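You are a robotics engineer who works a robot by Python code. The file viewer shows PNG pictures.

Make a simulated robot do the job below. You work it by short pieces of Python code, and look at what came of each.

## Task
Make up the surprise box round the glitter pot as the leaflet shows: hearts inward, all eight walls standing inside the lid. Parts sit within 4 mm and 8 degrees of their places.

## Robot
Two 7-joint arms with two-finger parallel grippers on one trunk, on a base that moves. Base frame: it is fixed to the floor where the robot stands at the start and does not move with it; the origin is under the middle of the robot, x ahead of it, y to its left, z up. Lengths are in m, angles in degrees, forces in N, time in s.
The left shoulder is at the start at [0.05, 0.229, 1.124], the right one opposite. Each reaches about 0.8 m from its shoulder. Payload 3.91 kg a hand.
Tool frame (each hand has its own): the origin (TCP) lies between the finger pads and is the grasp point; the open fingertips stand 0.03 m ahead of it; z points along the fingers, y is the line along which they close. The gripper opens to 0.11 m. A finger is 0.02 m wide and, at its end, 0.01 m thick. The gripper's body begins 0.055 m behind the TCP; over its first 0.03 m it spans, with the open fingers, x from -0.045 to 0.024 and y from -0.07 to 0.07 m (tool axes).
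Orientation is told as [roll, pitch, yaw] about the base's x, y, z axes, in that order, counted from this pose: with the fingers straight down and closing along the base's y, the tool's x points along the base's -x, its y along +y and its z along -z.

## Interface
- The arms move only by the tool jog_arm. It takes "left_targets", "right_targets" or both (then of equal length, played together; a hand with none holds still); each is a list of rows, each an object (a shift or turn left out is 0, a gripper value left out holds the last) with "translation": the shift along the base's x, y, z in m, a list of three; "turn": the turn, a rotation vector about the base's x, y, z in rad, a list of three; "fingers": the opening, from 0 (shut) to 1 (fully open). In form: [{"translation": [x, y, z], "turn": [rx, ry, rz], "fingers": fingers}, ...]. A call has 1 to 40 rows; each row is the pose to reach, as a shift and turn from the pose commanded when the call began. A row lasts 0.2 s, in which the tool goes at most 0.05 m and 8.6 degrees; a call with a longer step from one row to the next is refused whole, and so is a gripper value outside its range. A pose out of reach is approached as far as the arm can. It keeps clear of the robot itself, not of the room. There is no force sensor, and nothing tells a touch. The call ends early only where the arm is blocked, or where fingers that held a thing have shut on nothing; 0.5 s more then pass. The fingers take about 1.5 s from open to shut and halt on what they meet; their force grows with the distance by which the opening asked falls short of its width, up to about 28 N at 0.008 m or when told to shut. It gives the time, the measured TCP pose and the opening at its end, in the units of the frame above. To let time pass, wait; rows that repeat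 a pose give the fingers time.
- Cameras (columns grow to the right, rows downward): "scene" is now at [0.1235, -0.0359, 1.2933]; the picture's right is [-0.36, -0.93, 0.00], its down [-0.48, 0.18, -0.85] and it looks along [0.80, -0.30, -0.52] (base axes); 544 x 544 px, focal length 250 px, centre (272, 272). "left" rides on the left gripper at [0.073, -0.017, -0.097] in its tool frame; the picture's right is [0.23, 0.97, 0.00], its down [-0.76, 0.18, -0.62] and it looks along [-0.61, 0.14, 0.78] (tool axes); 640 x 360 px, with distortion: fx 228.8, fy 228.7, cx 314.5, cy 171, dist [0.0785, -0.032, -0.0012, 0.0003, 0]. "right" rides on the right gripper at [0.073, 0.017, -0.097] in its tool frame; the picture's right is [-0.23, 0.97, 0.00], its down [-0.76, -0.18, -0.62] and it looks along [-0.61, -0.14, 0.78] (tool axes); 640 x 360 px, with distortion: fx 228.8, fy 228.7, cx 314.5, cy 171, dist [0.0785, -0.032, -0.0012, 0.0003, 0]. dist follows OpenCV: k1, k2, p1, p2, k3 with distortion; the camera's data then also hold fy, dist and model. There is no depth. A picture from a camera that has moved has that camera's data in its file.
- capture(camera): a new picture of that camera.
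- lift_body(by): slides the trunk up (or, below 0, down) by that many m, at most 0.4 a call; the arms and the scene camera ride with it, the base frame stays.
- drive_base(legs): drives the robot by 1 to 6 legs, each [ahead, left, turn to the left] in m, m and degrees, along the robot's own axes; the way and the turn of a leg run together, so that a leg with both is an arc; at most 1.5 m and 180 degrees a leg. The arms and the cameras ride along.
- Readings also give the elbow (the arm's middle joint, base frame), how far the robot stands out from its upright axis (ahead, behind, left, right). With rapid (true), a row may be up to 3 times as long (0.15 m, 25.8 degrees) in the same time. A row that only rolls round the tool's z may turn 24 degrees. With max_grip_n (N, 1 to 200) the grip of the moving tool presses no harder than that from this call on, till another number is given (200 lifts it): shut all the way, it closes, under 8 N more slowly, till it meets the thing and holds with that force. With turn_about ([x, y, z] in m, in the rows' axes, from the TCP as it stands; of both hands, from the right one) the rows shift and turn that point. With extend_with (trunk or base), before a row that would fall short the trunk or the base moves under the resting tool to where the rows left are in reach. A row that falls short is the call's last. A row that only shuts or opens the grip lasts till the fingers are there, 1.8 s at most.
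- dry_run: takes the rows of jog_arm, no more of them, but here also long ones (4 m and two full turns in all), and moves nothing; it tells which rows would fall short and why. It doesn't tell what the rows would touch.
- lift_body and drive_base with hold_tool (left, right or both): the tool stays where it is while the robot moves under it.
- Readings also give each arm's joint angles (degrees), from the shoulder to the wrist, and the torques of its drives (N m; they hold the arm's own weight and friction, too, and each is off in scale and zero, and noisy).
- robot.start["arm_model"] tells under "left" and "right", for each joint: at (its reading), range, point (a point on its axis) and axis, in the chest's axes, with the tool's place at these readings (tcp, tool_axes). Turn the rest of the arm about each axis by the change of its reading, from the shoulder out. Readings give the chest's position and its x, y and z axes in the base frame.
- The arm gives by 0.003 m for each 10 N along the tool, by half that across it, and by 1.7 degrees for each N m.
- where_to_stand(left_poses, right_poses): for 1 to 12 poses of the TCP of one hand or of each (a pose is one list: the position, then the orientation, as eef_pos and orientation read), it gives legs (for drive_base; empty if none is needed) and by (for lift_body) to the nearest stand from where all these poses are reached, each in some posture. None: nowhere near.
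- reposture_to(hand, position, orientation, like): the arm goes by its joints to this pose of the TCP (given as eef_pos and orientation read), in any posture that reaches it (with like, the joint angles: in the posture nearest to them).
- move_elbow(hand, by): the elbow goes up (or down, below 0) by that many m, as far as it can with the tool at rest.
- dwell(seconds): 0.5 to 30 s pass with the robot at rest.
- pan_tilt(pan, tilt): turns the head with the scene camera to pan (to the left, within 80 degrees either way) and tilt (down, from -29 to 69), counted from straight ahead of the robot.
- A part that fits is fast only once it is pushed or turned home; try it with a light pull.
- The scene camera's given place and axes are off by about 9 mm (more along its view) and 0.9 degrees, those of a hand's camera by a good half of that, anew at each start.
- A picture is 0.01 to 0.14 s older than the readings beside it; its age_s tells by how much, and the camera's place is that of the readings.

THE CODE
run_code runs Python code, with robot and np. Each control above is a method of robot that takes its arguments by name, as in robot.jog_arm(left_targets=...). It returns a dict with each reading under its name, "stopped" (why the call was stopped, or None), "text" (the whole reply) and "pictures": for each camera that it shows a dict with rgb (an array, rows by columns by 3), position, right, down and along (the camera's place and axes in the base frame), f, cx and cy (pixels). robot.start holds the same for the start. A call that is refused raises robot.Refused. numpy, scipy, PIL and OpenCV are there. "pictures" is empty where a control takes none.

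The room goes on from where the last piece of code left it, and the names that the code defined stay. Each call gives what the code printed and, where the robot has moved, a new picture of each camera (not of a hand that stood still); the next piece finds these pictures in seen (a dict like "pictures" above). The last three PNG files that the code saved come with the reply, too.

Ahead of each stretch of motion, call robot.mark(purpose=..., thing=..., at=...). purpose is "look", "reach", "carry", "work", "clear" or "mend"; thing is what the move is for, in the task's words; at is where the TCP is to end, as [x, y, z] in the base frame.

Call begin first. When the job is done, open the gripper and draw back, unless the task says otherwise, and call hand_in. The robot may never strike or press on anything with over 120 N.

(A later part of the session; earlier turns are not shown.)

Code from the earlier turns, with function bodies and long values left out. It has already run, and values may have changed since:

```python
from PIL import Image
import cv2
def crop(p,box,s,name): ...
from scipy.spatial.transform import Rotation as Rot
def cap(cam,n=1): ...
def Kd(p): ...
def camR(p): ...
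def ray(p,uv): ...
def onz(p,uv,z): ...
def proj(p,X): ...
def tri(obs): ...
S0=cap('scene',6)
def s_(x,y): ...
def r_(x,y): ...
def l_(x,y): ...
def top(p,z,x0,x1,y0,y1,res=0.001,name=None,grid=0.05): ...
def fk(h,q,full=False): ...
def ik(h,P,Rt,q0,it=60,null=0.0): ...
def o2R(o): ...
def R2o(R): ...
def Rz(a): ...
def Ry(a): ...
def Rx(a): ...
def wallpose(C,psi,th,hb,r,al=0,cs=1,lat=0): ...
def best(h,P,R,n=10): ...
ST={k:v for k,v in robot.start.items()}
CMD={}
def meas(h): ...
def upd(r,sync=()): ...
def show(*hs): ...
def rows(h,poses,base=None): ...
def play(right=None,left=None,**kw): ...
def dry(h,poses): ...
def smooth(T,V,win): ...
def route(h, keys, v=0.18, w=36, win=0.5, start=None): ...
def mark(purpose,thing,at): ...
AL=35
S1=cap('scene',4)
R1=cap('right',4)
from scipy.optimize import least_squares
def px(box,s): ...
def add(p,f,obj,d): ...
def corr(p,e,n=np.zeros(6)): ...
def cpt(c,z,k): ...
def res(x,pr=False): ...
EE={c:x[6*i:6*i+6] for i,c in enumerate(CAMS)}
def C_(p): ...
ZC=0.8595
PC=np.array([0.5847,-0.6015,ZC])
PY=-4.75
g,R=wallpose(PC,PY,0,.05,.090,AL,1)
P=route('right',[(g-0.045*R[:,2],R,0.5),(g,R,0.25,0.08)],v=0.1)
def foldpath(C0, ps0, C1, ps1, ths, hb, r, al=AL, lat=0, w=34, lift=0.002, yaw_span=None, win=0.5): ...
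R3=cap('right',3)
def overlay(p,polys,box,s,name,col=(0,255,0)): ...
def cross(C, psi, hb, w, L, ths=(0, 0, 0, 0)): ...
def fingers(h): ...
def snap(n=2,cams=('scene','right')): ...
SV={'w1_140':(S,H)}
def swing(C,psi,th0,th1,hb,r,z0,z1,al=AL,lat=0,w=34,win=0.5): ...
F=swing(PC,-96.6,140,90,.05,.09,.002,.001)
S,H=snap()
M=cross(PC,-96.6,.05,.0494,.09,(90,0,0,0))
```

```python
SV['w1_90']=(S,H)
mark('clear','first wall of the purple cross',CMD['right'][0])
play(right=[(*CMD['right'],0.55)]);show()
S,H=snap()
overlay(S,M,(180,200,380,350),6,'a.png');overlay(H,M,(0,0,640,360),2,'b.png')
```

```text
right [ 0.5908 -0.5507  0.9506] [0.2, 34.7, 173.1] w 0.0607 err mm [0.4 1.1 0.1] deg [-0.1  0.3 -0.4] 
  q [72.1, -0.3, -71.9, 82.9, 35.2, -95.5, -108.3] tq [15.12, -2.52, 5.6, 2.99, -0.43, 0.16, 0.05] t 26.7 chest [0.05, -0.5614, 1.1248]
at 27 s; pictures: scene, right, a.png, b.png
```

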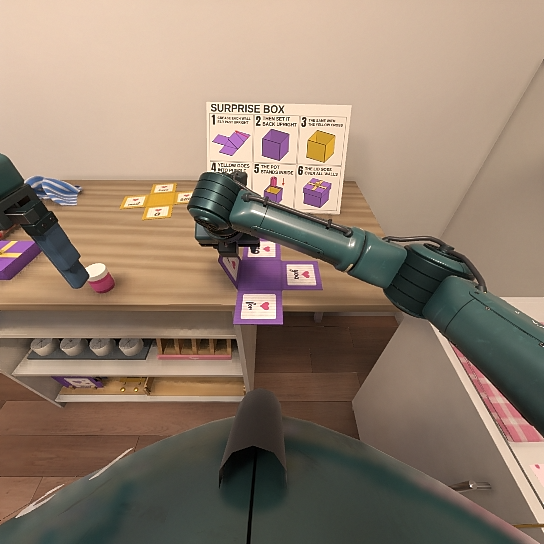

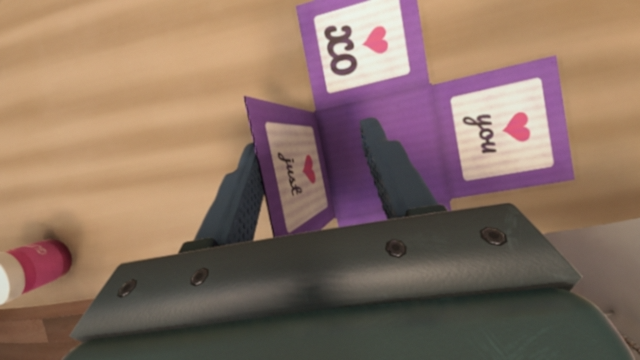

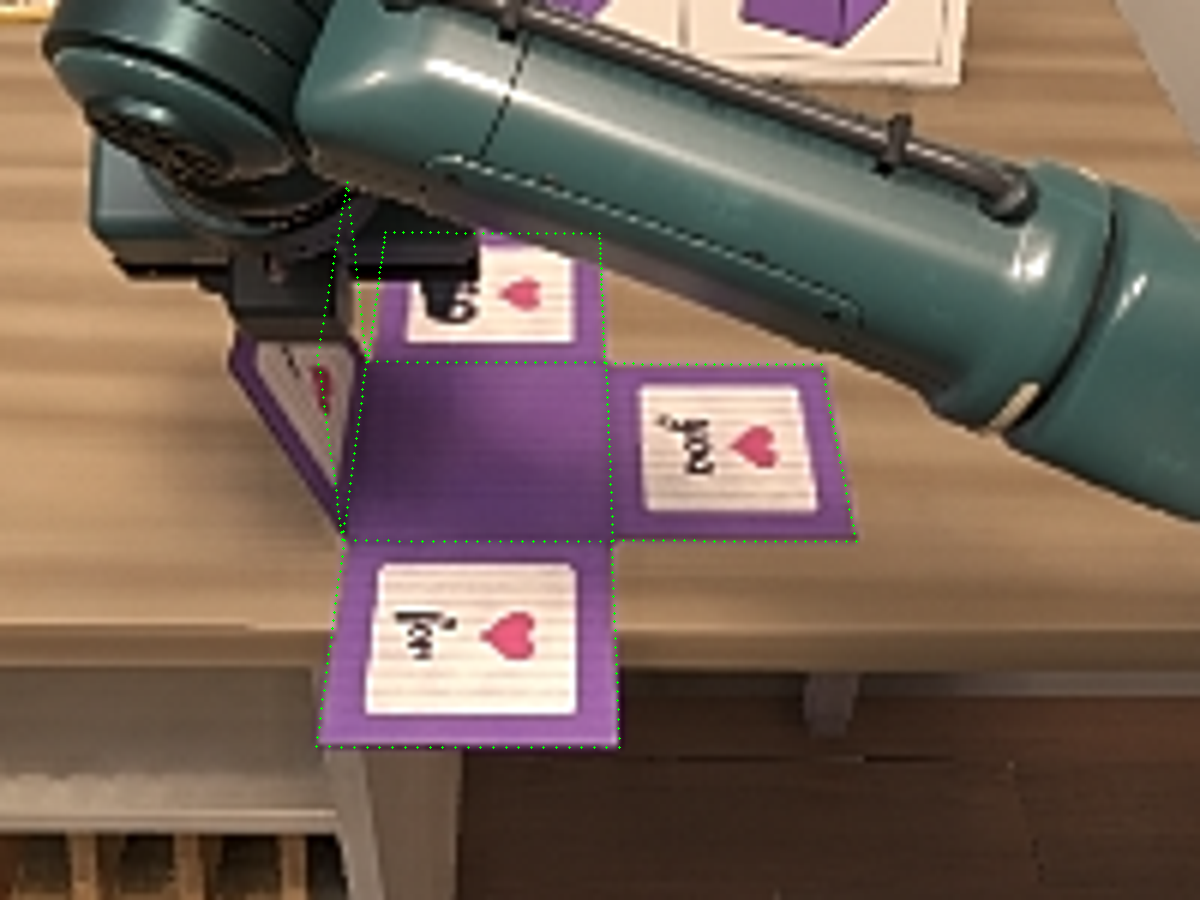

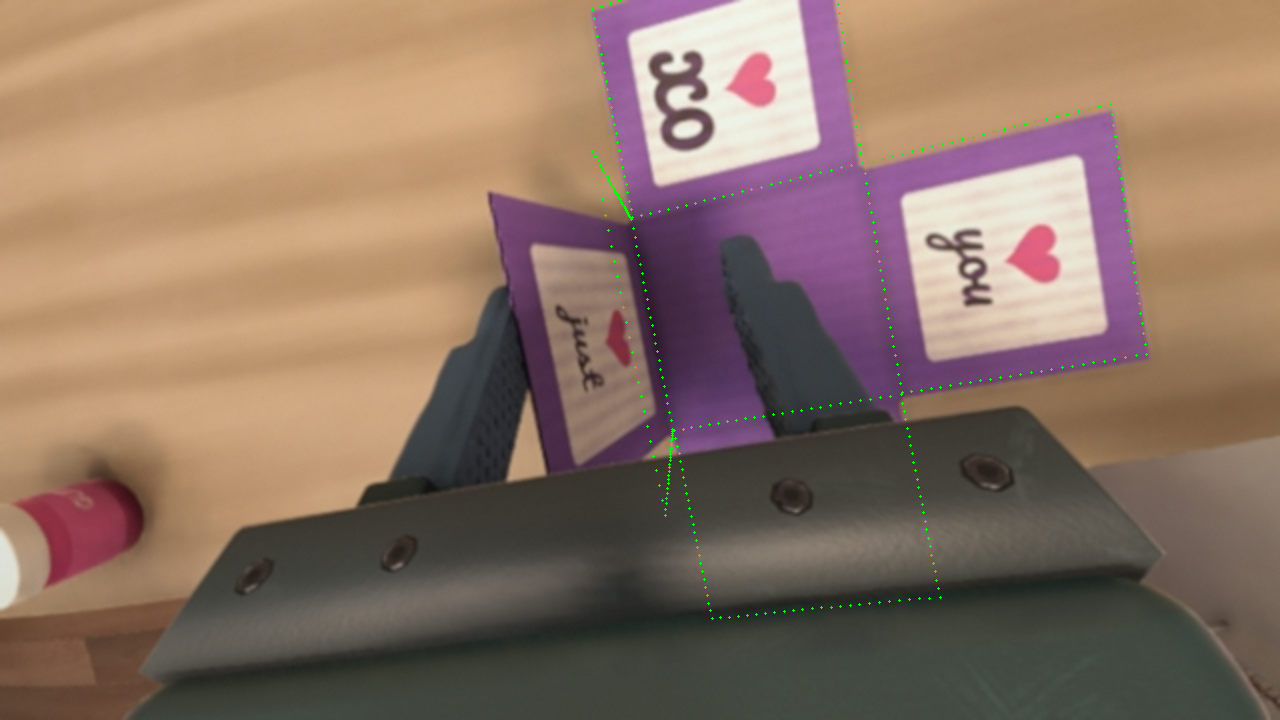

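```python
def wallang(p,uv,C,psi,hb,w,L,k=0,corner=1):
    q=C_(p);A=np.arange(0,180,.1);X=[cross(C,psi,hb,w,L,(a,)*4)[k][corner] for a in A];d=np.linalg.norm(proj(q,X)-uv,axis=1);return A[d.argmin()].round(1),d.min().round(1)
print(wallang(H,(245,95.5),PC,-96.6,.05,.0494,.09))
play(right=[(*CMD['right'],1.0)]);show()
S,H=snap()
overlay(H,M,(0,0,640,360),2,'b.png')
```

```text
(np.float64(69.4), np.float64(3.8))
right [ 0.5908 -0.5507  0.9507] [0.2, 34.8, 173.1] w 0.1098 err mm [0.4 1.1 0.2] deg [-0.1  0.2 -0.4] 
  q [72.1, -0.3, -71.9, 82.9, 35.2, -95.5, -108.3] tq [14.79, -1.96, 5.66, 2.87, -0.44, 0.12, 0.04] t 27.7 chest [0.05, -0.5614, 1.1248]
at 28 s; pictures: scene, right, b.png
```

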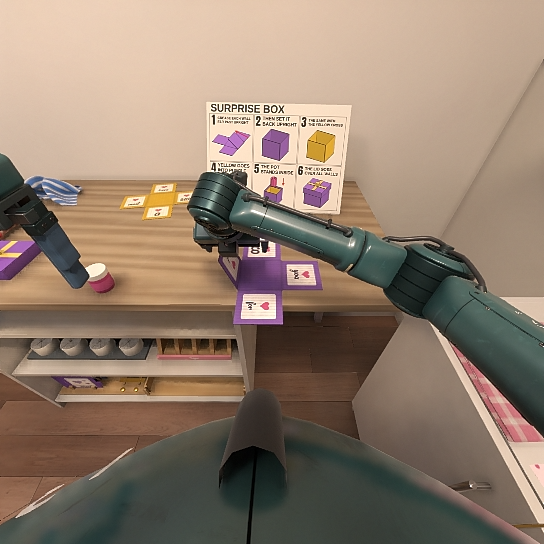

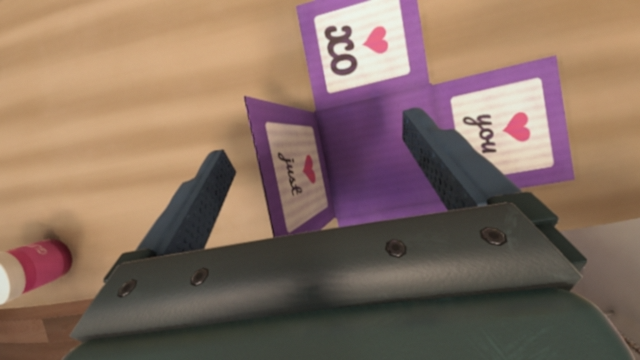

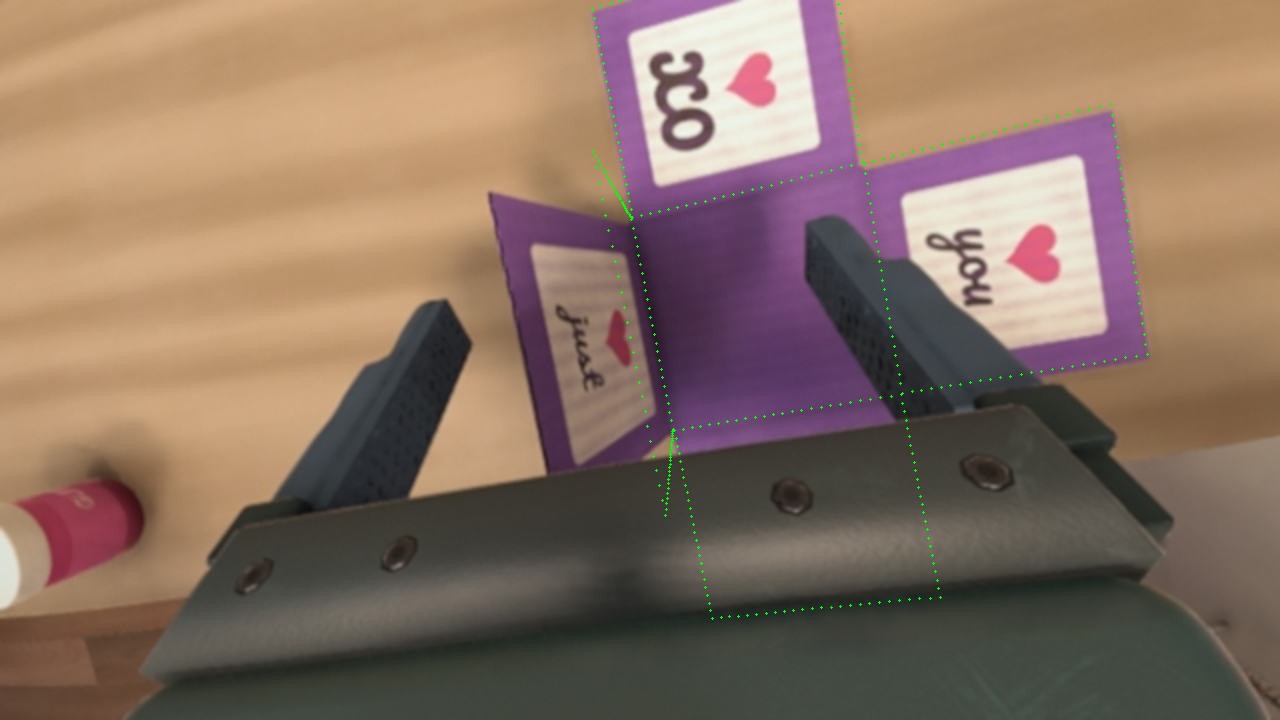

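```python
SV['w1_free']=(S,H)
p_,R_=meas('right')
f2=[[p_+R_@np.array([x,s*0.0303,z]) for x,z in[(.01,-.03),(.01,.03),(-.01,.03),(-.01,-.03)]] for s in(-1,)]
overlay(H,cross(PC,-96.6,.05,.0494,.09,(70,0,0,0))+fingers('right')+f2,(160,70,480,250),4.5,'a.png')
crop(SV['w1_90'][1],(260,0,580,230),4.5,'b.png')
crop(SV['w1_140'][1],(260,0,580,230),4.5,'c.png')
q=C_(H)
for uv in[(245,95.5),(273.5,235)]:
    o,v=ray(q,uv);X=o+v*(ZC+0.085-o[2])/v[2];print(R_.T@(X-p_),Rz(96.6)@(X-PC))
```

```text
[ 0.0349 -0.0304  0.0317] [-0.0812  0.0472  0.085 ]
[-0.0316 -0.0305 -0.0145] [-0.0819 -0.0338  0.085 ]
at 28 s; pictures: a.png, b.png, c.png
```

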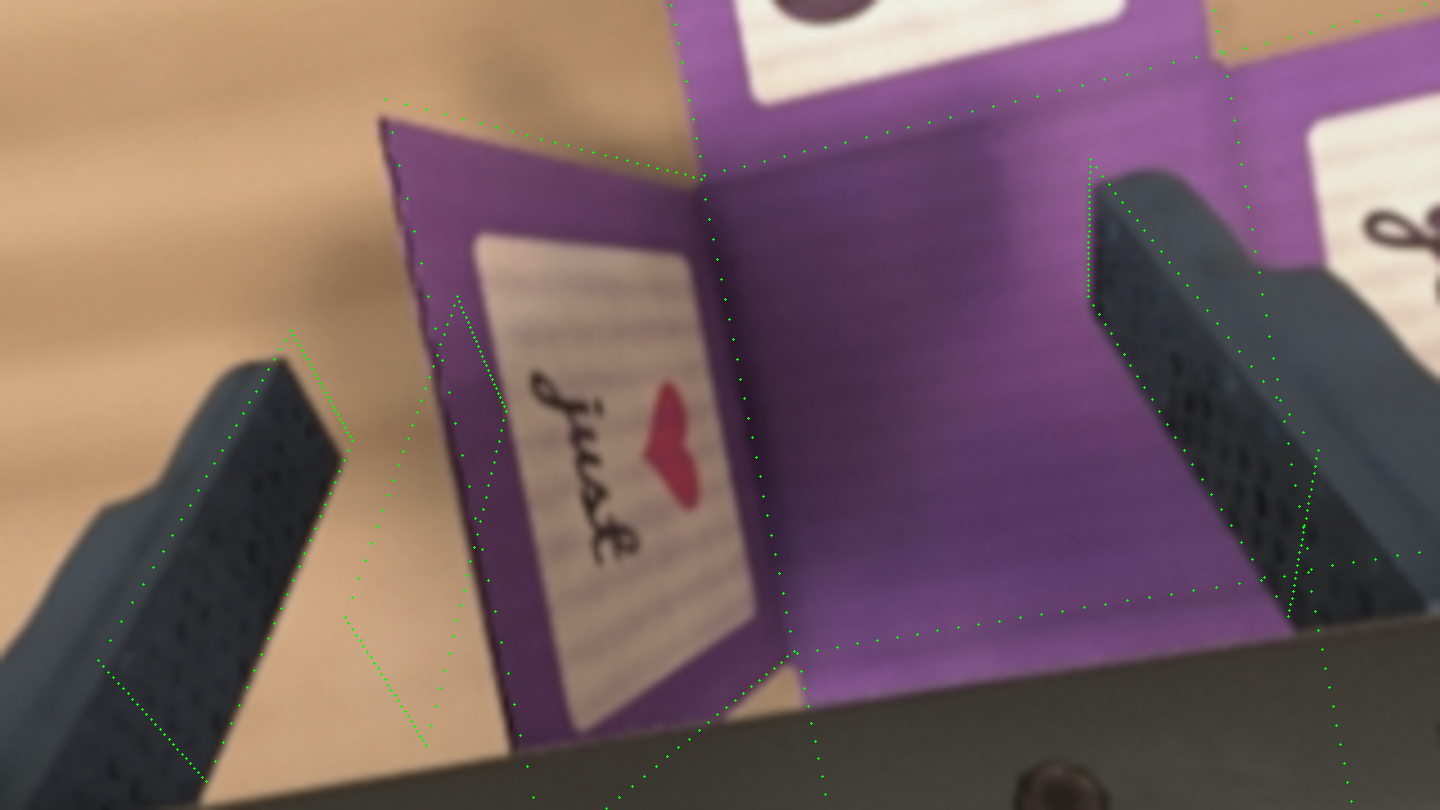

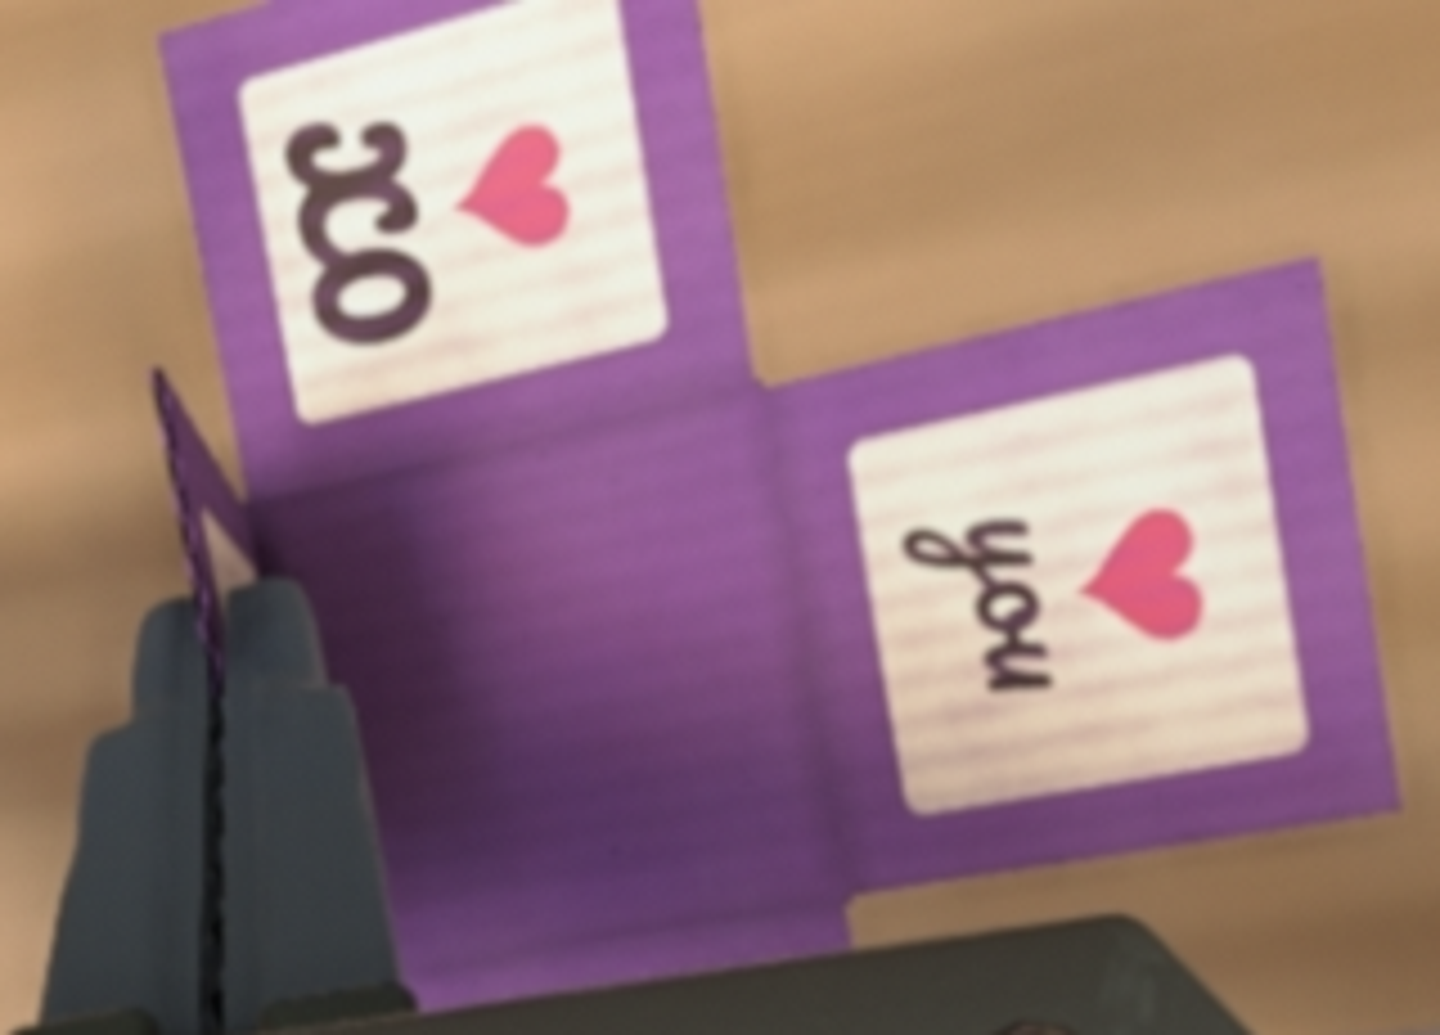

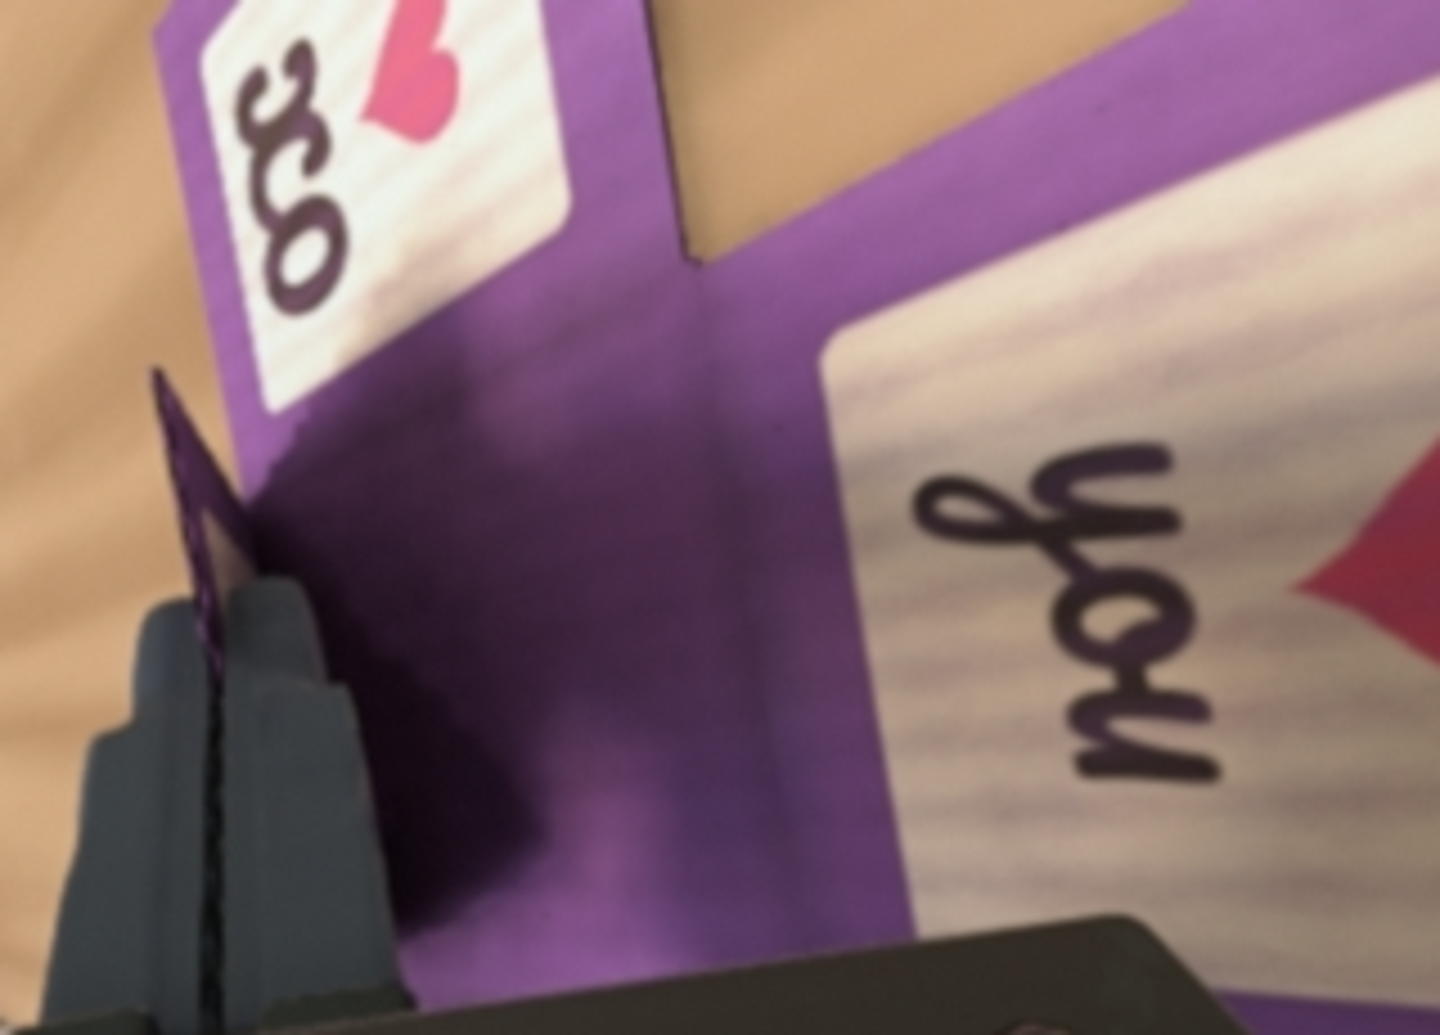

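```python
def toolray(p,uv,h='right'):
    o,v=ray(C_(p),uv);p_,R_=meas(h);return R_.T@(o-p_),R_.T@v
for uv in[(121,263),(512,203),(72,338),(582,278),(63,358),(570,291),(622,358),(585,258),(556,217),(105,279)]:
    o,v=toolray(H,uv);print(uv,'z=-.055',o+v*(-.055-o[2])/v[2],'x=.024',o+v*(.024-o[0])/v[0],'x=.012',o+v*(.012-o[0])/v[0])
def boxp(p,R,x0,x1,y0,y1,z0,z1):
    c=lambda x,y,z:p+R@np.array([x,y,z])
    return [[c(x0,y0,z),c(x1,y0,z),c(x1,y1,z),c(x0,y1,z)] for z in(z0,z1)]+[[c(x,y,z0),c(x,y,z1)] for x in(x0,x1) for y in(y0,y1)]
p1,R1_=np.array([0.5826,-0.619,0.9199]),o2R([-55.2,21.5,145.3])
overlay(SV['w1_140'][0],boxp(p1,R1_,-.024,.024,-.052,.052,-.055,-.1),(240,205,380,305),9,'a.png')
p1,R1_=np.array([0.3379,-0.0516,0.8898]),o2R([90.1,-0.2,-54.9])
overlay(S1,boxp(p1,R1_,-.024,.024,-.052,.052,-.055,-.1),(195,375,385,544),6,'b.png')
overlay(S0,boxp(np.array([0.3531,-0.0107,1.1369]),o2R([0,0,0]),-.024,.024,-.052,.052,-.055,-.1),(40,150,260,360),5,'c.png')
```

```text
(121, 263) z=-.055 [ 0.018  -0.0583 -0.055 ] x=.024 [ 0.024  -0.05   -0.0596] x=.012 [ 0.012  -0.0665 -0.0504]
(512, 203) z=-.055 [ 0.0186  0.0565 -0.055 ] x=.024 [ 0.024   0.0525 -0.0592] x=.012 [ 0.012   0.0613 -0.0499]
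(72, 338) z=-.055 [-0.0338 -0.1281 -0.055 ] x=.024 [ 0.024  -0.0493 -0.0778] x=.012 [ 0.012  -0.0657 -0.0731]
(582, 278) z=-.055 [-0.0284  0.0909 -0.055 ] x=.024 [ 0.024   0.0525 -0.0768] x=.012 [ 0.012   0.0613 -0.0718]
(63, 358) z=-.055 [-0.0606 -0.1619 -0.055 ] x=.024 [ 0.024  -0.0483 -0.0816] x=.012 [ 0.012  -0.0644 -0.0779]
(570, 291) z=-.055 [-0.0383  0.0908 -0.055 ] x=.024 [ 0.024   0.0493 -0.0786] x=.012 [ 0.012   0.0573 -0.074 ]
(622, 358) z=-.055 [-0.173   0.1826 -0.055 ] x=.024 [ 0.024   0.0497 -0.0886] x=.012 [ 0.012   0.0578 -0.0866]
(585, 258) z=-.055 [-0.0142  0.086  -0.055 ] x=.024 [ 0.024   0.0556 -0.0735] x=.012 [ 0.012   0.0651 -0.0677]
(556, 217) z=-.055 [ 0.0101  0.0691 -0.055 ] x=.024 [ 0.024   0.0575 -0.0643] x=.012 [ 0.012   0.0675 -0.0563]
(105, 279) z=-.055 [ 0.0108 -0.0702 -0.055 ] x=.024 [ 0.024  -0.0516 -0.064 ] x=.012 [ 0.012  -0.0685 -0.0558]
at 28 s; pictures: a.png, b.png, c.png
```

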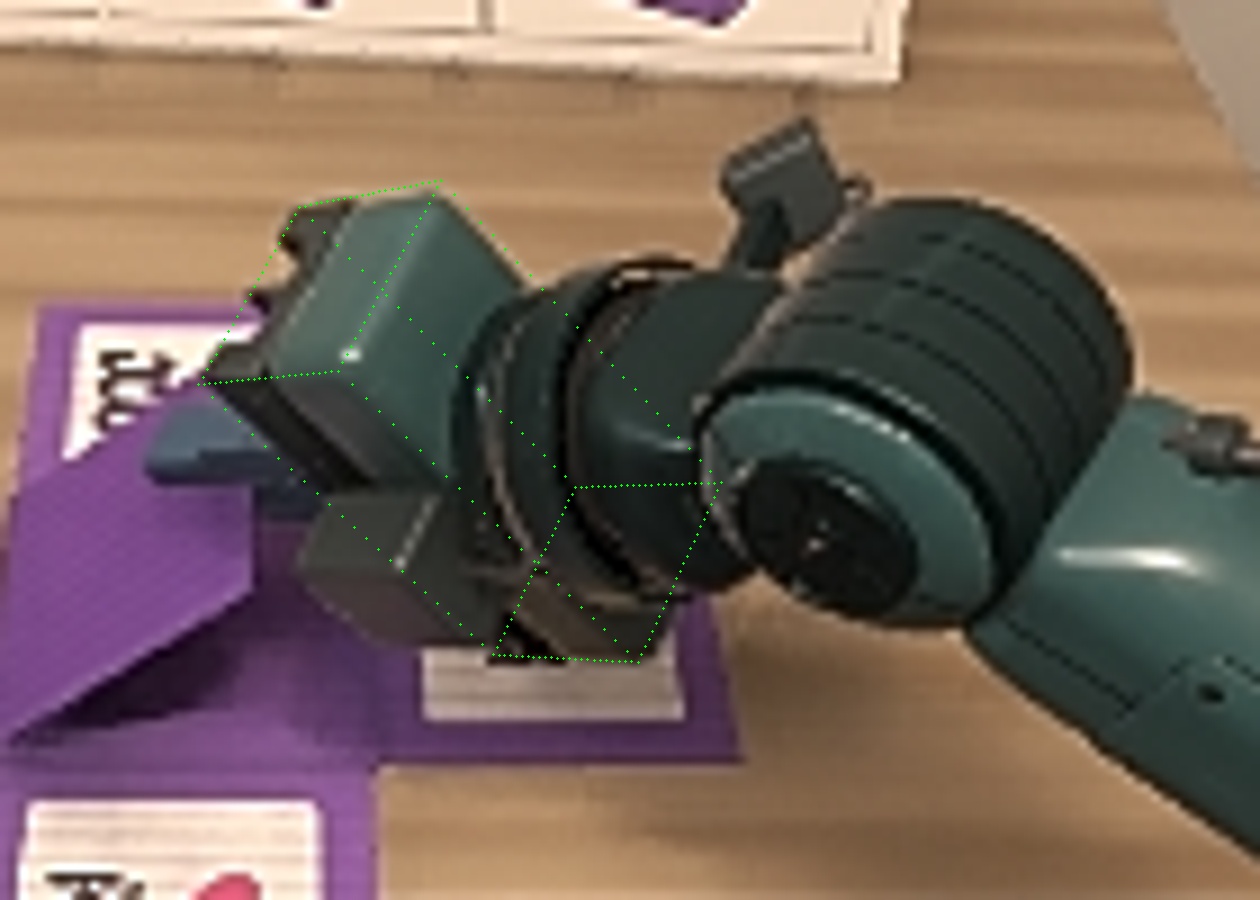

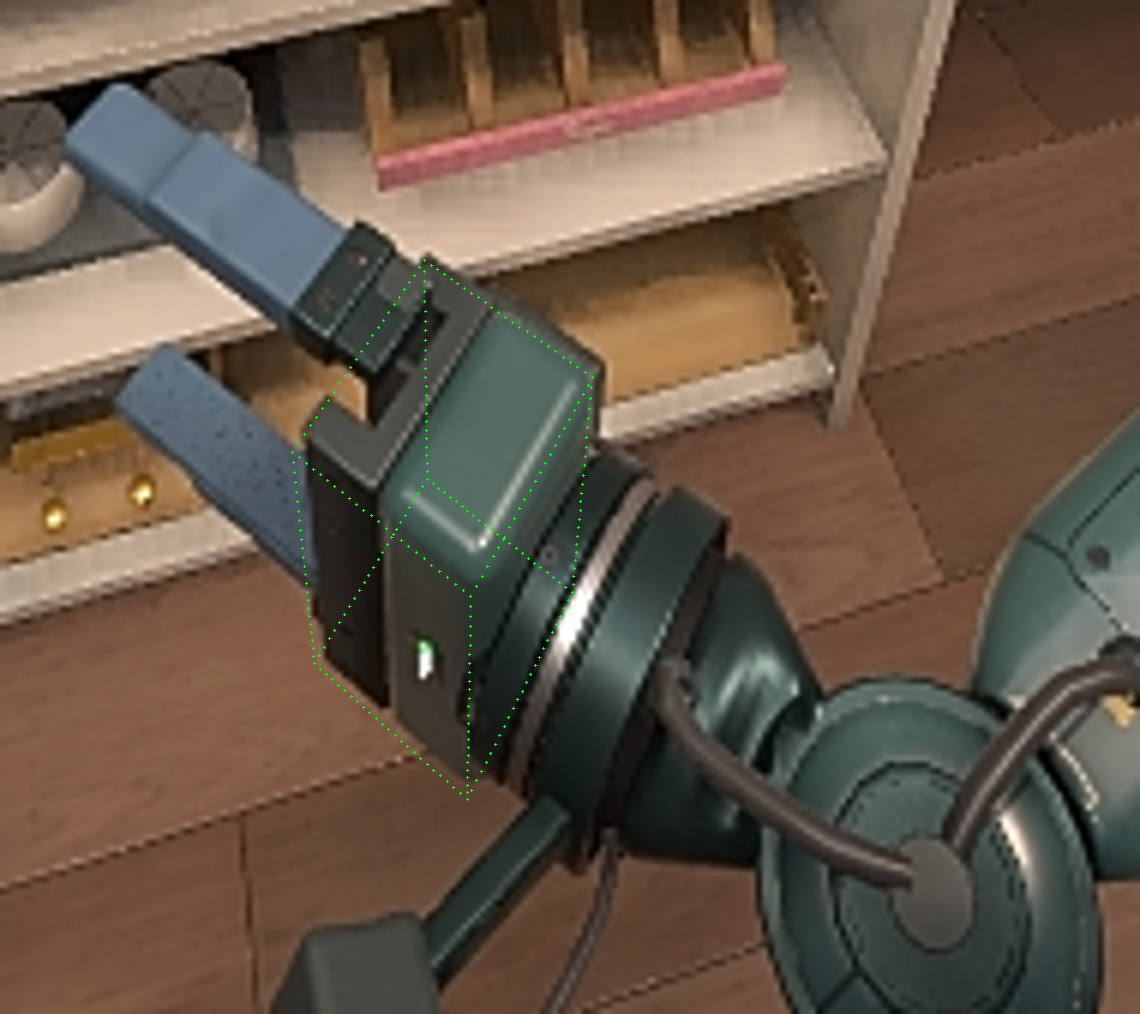

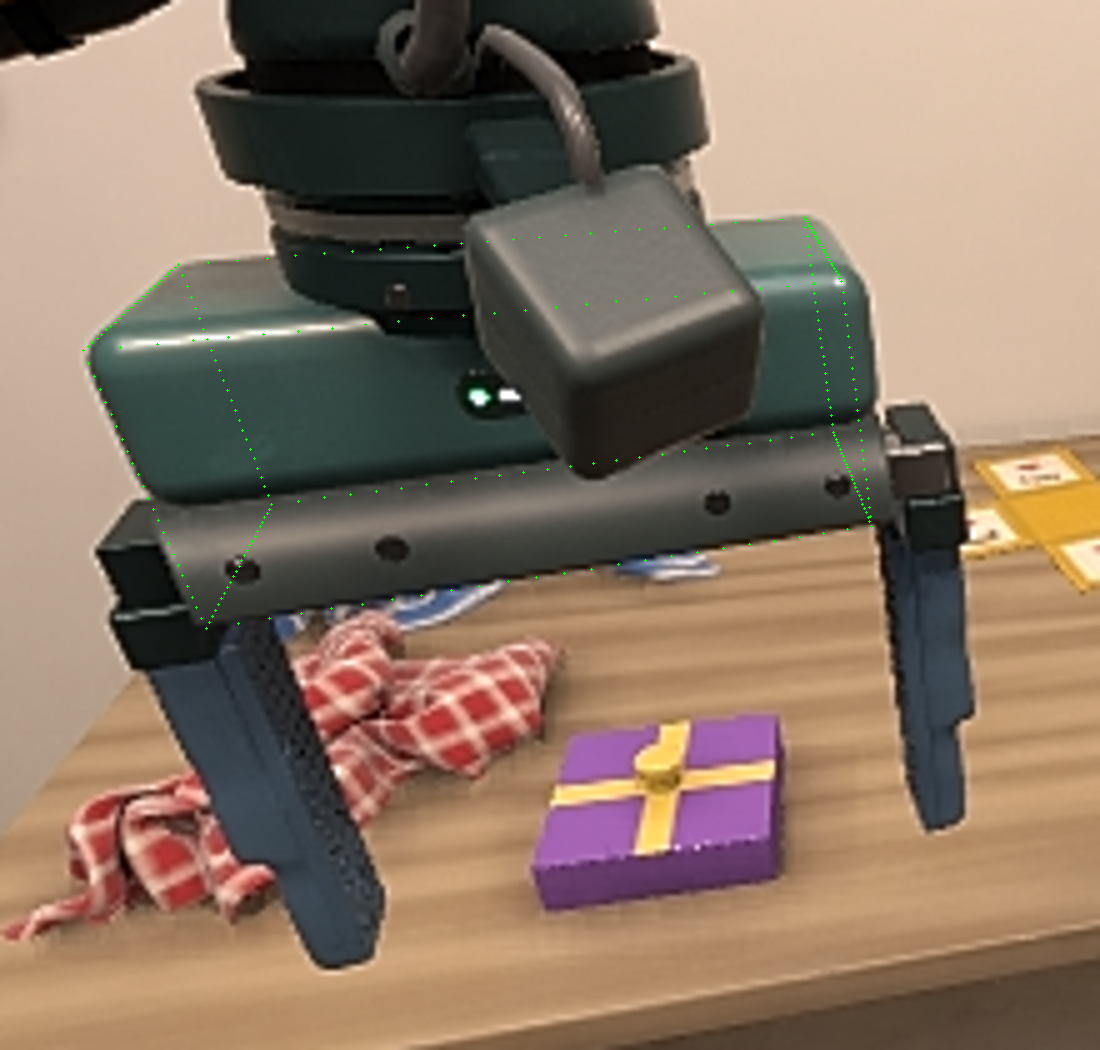

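```python
PCb=PC+[0,0,0]
F=swing(PC,-96.6,90,70,.05,.09,.001,0.0)
fs=np.linspace(1,0.25,len(F)+1)[1:]
mark('reach','first wall of the purple cross',F[-1][0])
play(right=[(*a,f) for a,f in zip(F,fs)]+[(*F[-1],0.0)]);show()
F=swing(PC,-96.6,70,152,.05,.09,.0005,0.001)
mark('work','first wall of the purple cross',F[-1][0])
play(right=F+[F[-1]]*8);show()
S,H=snap();SV['w1_152']=(S,H)
overlay(H,cross(PC,-96.6,.05,.0494,.09,(152,0,0,0)),(0,0,640,360),2,'a.png')
F=swing(PC,-96.6,152,95,.05,.09,.001,0.0)
mark('work','first wall of the purple cross',F[-1][0])
play(right=F)
mark('clear','first wall of the purple cross',F[-1][0])
play(right=[(*F[-1],0.85)]);show()
S,H=snap();SV['w1_free2']=(S,H)
overlay(H,M,(0,0,640,360),2,'b.png')
```

```text
right [ 0.5952 -0.5203  0.9448] [23.8, 32.6, -173.4] w 0.0008 err mm [1.2 1.  0.7] deg [ 0.1  0.  -0.2] 
  q [77.8, -14.9, -80.5, 63.1, 34.1, -102.4, -116.3] tq [14.83, -2.69, 4.45, 2.11, -0.39, 0.01, 0.07] t 31.8 chest [0.0499, -0.5615, 1.1248]
right [ 0.5807 -0.6303  0.9034] [-66.4, 15.6, 141.7] w 0.0007 err mm [-0.6  0.5  0.6] deg [-0.   0.1  0. ] 
  q [38.4, 29.2, -50.3, 102.5, 47.9, -37.0, -106.5] tq [12.35, 0.32, 5.07, 4.97, 0.11, 0.81, 0.01] t 36.5 chest [0.0491, -0.5609, 1.1244]
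right [ 0.5899 -0.5582  0.9493] [-6.0, 35.0, 169.7] w 0.0936 err mm [0.4 1.4 0.1] deg [-0.1 -0.1 -0.3] 
  q [70.0, 3.1, -69.8, 87.1, 35.0, -92.8, -107.0] tq [14.81, -1.98, 5.65, 3.11, -0.42, 0.18, 0.01] t 40.6 chest [0.0491, -0.5609, 1.1246]
at 41 s; pictures: scene, right, a.png, b.png
```

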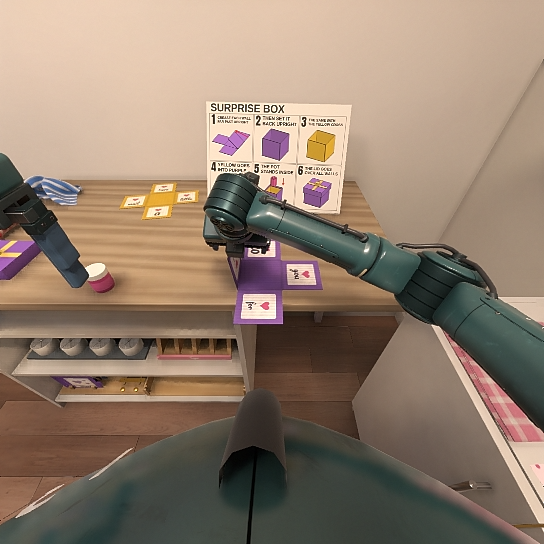

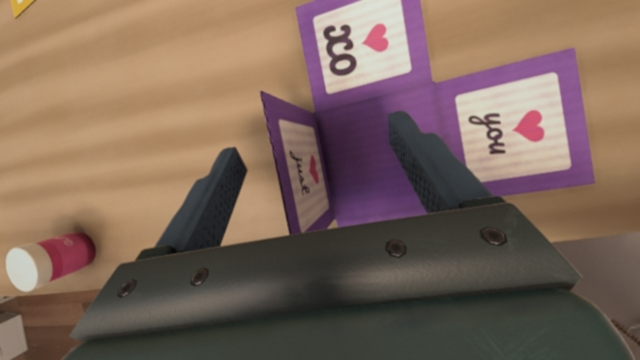

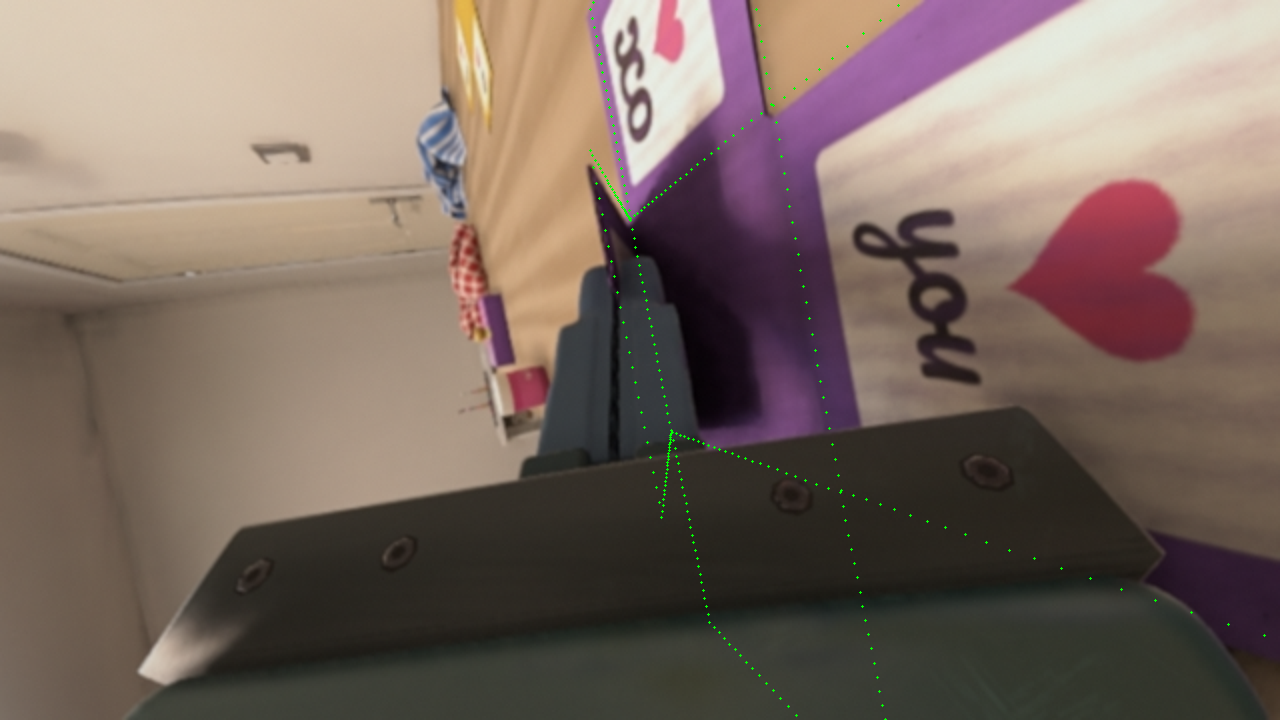

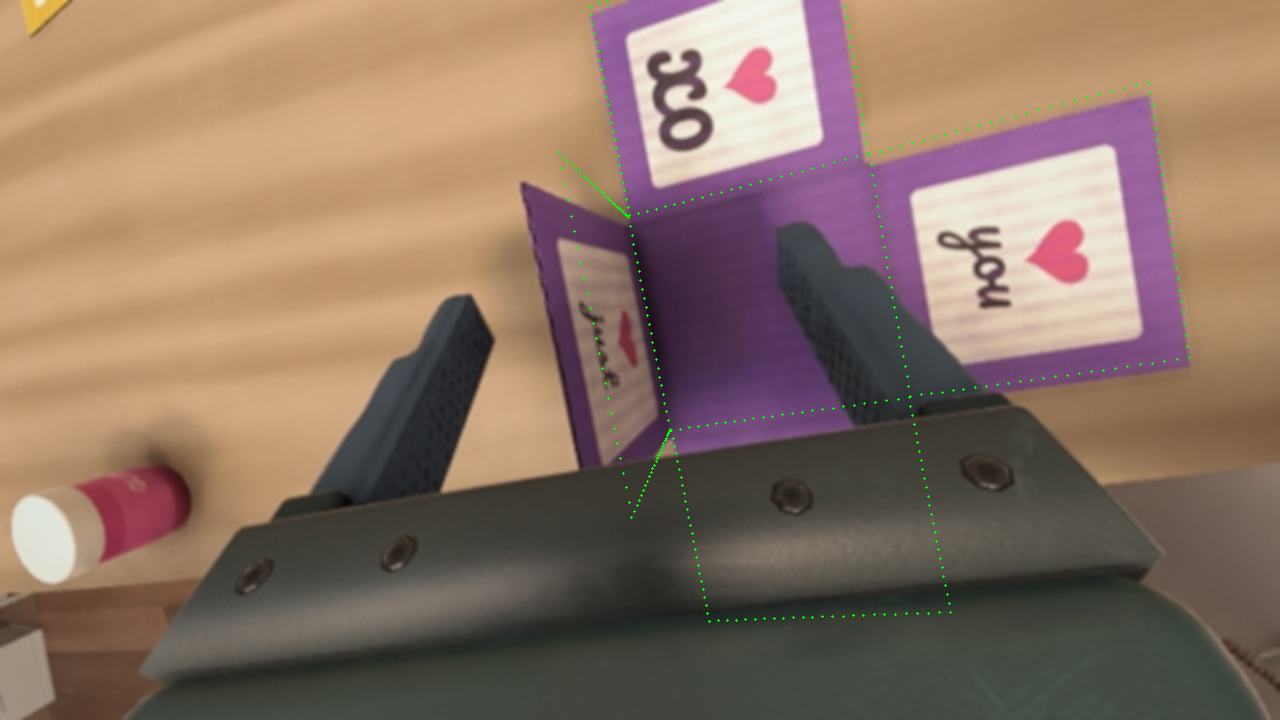

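```python
GP=dict(hb=.05,w=.0485,L=.09,t=.0015,l0=.0115,l1=.079,lw=.036,ch=1)
GY=dict(hb=.044,w=.0425,L=.08,t=.0015,l0=.010,l1=.070,lw=.0315,ch=2)
def rz(a):
    c,s=np.cos(np.radians(a)),np.sin(np.radians(a));return np.array([[c,-s,0],[s,c,0],[0,0,1.]])
def ry(a):
    c,s=np.cos(np.radians(a)),np.sin(np.radians(a));return np.array([[c,0,s],[0,1,0],[-s,0,c]])
def frames(s,G):
    # s: x,y,z,psi,th0..3[,rx,ry]
    B=Rot.from_rotvec(np.radians([s[8],s[9],0])).as_matrix() if len(s)>8 else np.eye(3)
    return [(s[:3]+B@rz(s[3]+90*k)@[-G['hb'],0,0],B@rz(s[3]+90*k)@ry(s[4+k])) for k in range(4)]+[(s[:3],B@rz(s[3]))]
def edges(G,n=14):
    L,w,t,hb=G['L'],G['w'],G['t']/2,G['hb'];E=[]
    for k in range(4):
        for z in(t,-t): E+=[(k,(0,w,z),(-L,w,z)),(k,(-L,w,z),(-L,-w,z)),(k,(-L,-w,z),(0,-w,z))]
        E+=[(k,(0,w,-t),(0,-w,-t))]
        c=[(-G['l0'],G['lw'],t),(-G['l1'],G['lw'],t),(-G['l1'],-G['lw'],t),(-G['l0'],-G['lw'],t)]
        E+=[(k,c[i],c[(i+1)%4]) for i in range(4)]
    u=np.linspace(.07,.93,n)[:,None]
    return np.repeat([e[0] for e in E],n),np.vstack([np.array(e[1])*(1-u)+np.array(e[2])*u for e in E]),np.repeat([np.subtract(e[2],e[1]) for e in E],n,0)
def wpts(s,G,kk,X):
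    Fr=frames(s,G);O=np.array([f[0] for f in Fr]);R=np.array([f[1] for f in Fr]);return O[kk]+np.einsum('nij,nj->ni',R[kk],X)
def rays(q,UV):
    K,d=Kd(q);x=cv2.undistortPoints(UV[:,None].astype(float),K,d)[:,0];return np.c_[x,np.ones(len(x))]@camR(q).T
def classify(q,UV,s,G):
    V=rays(q,UV);bt=np.full(len(V),9.);cl=np.zeros(len(V),int);L,w,t,hb=G['L'],G['w'],G['t']/2,G['hb']
    for k,(O,R) in enumerate(frames(s,G)):
        o=R.T@(q['position']-O);v=V@R+1e-12;lo,hi=(np.array([-L,-w,-t]),np.array([0,w,t])) if k<4 else(np.array([-hb,-hb,-t]),np.array([hb,hb,t]))
        a=(lo-o)/v;b=(hi-o)/v;t0=np.minimum(a,b).max(1);t1=np.maximum(a,b).min(1);hit=(t0<t1)&(t0>0)&(t0<bt);X=o+v*t0[:,None]
        lab=(k<4)&(X[:,2]>t-1e-6)&(-X[:,0]>G['l0'])&(-X[:,0]<G['l1'])&(np.abs(X[:,1])<G['lw'])
        bt[hit]=t0[hit];cl[hit]=np.where(lab,2,1)[hit]
    return cl,bt
def samp(im,UV): return cv2.remap(im,UV[...,0].astype(np.float32),UV[...,1].astype(np.float32),cv2.INTER_LINEAR)
def match(p,q,s,G,rad):
    kk,X,D=edges(G);W=wpts(s,G,kk,X);Y=(W-q['position'])@camR(q);U=proj(q,W);T=proj(q,wpts(s,G,kk,X+D*.01))-U
    ln=np.linalg.norm(T,axis=1);T/=ln[:,None]+1e-9;N=np.c_[-T[:,1],T[:,0]];h,w=p['rgb'].shape[:2]
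    ok=(Y[:,2]>.02)&(Y[:,0]**2+Y[:,1]**2<2.6*Y[:,2]**2)&(U[:,0]>4)&(U[:,0]<w-5)&(U[:,1]>4)&(U[:,1]<h-5)&(ln>.08)
    U[~ok]=100;gap=1.5 if p['cam']=='scene' else 2.5
    (a,ta),(b,tb),(a2,_),(b2,_)=[classify(q,U+N*d,s,G) for d in(.05,-.05,gap,-gap)]
    ok&=((a==1)!=(b==1))&(a==a2)&(b==b2)&(np.abs(np.where(a==1,ta,tb)-Y[:,2])<.003)
    N[a==1]*=-1;idx=np.where(ok)[0]
    if not len(idx):return idx,U[idx],N[idx]
    U=U[idx];N=N[idx];im=p['rgb'].astype(np.float32);ds=np.arange(-rad-1,rad+1.01,.25)
    pr=samp(im[...,G['ch']].copy(),U[:,None]+N[:,None]*ds[None,:,None]);g=pr[:,6:]-pr[:,:-6];j=g.argmax(1);gm=g.max(1)
    wt=np.clip(g-.6*gm[:,None],0,None)*(np.abs(np.arange(g.shape[1])-j[:,None])<7);d=(wt*ds[3:-3]).sum(1)/(wt.sum(1)+1e-9);Um=U+N*d[:,None]
    ci=samp(im,(Um-N*gap*.9)[:,None])[:,0];co=samp(im,(Um+N*gap*.9)[:,None])[:,0]
    card=(ci[:,2]>1.08*ci[:,1])&(ci[:,0]>1.15*ci[:,1]) if G['ch']==1 else(ci[:,2]<.52*ci[:,1])&(ci[:,0]>ci[:,1])
    oth=(co[:,0]>co[:,2])&(co[:,1]>.95*co[:,2]) if G['ch']==1 else(co[:,0]>.95*co[:,1])&(co[:,2]>.55*co[:,1])
    k=(gm>8)&card&oth&(j>0)&(j<g.shape[1]-1);return idx[k],Um[k],N[k]
def fit(pics,s0,G,free=(0,1,3,4,5,6,7),rads=(7,4,2,2),name=None,verbose=True):
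    s=np.array(s0,float);free=list(free);nz=np.zeros((len(pics),6));pri=np.array([.02,.02,.01,10,15,15,15,15,15,15])[free]
    for rad in rads:
        Ms=[match(p,corr(p,EE[p['cam']],nz[i]),s,G,rad if p['cam']!='scene' else max(1.5,rad/2)) for i,p in enumerate(pics)];kk,X,D=edges(G)
        def f(x):
            t=s.copy();t[free]=x[:len(free)];n=x[len(free):].reshape(-1,6);W=wpts(t,G,kk,X);o=[(t[free]-np.array(s0)[free])/pri,(n/np.array([.0006]*3+[.0015]*3)).ravel()]
            for i,(p,(idx,Um,N)) in enumerate(zip(pics,Ms)):
                if len(idx):
                    r=((proj(corr(p,EE[p['cam']],n[i]),W[idx])-Um)*N).sum(1)/.6;o.append(np.sign(r)*np.sqrt(np.log1p(r*r))*.7)
            return np.concatenate(o)
        so=least_squares(f,np.r_[s[free],nz.ravel()],x_scale='jac',max_nfev=15);s[free]=so.x[:len(free)];nz=so.x[len(free):].reshape(-1,6)
    sd=np.sqrt(np.diag(np.linalg.inv(so.jac.T@so.jac)))[:len(free)];W=wpts(s,G,kk,X);tiles=[];info=[]
    for i,(p,(idx,Um,N)) in enumerate(zip(pics,Ms)):
        q=corr(p,EE[p['cam']],nz[i])
        if not len(idx):continue
        U=proj(q,W[idx]);info.append((len(idx),round(float(np.median(np.abs(((U-Um)*N).sum(1)))),2)))
        if name:
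            lo=np.maximum(U.min(0)-15,0).astype(int);hi=np.minimum(U.max(0)+15,p['rgb'].shape[1::-1]).astype(int);sc=min(600/(hi[1]-lo[1]),800/(hi[0]-lo[0]))
            im=cv2.resize(p['rgb'][lo[1]:hi[1],lo[0]:hi[0]],None,fx=sc,fy=sc,interpolation=cv2.INTER_CUBIC)
            for u in(U+.5-lo)*sc:cv2.circle(im,(int(u[0]),int(u[1])),1,(0,255,0),-1)
            tiles.append(np.pad(im,((0,602-im.shape[0]),(0,4),(0,0))))
    if tiles:Image.fromarray(np.hstack(tiles)).save(name)
    if verbose:print('fit',s[:3],s[3:].round(1),'sd',sd.round(4),info,'shift',(nz[:,:3]*1000).round(1).tolist())
    return s
sP=fit(SV['w1_free'],np.r_[PC,-96.6,70,0,0,0],GP,free=(0,1,3,4))
sP=fit(SV['w1_free2'],np.r_[PC,-96.6,82,0,0,0],GP,free=(0,1,3,4),name='a.png')
crop(R1,(290,80,350,170),11,'b.png');crop(S1,(135,280,215,340),14,'c.png')
```

```text
fit [ 0.5835 -0.6003  0.8595] [-96.7  70.5   0.    0.    0. ] sd [0.0006 0.0006 0.0843 0.1761] [(300, 0.21), (232, 0.46)] shift [[-0.5, 0.3, -0.4], [0.5, -0.6, 0.7]]
fit [ 0.5819 -0.6006  0.8595] [-96.6  83.2   0.    0.    0. ] sd [0.0006 0.0006 0.0845 0.1448] [(295, 0.18), (228, 0.41)] shift [[-0.4, 0.6, -0.5], [0.2, -0.8, -0.0]]
at 41 s; pictures: a.png, b.png, c.png
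```

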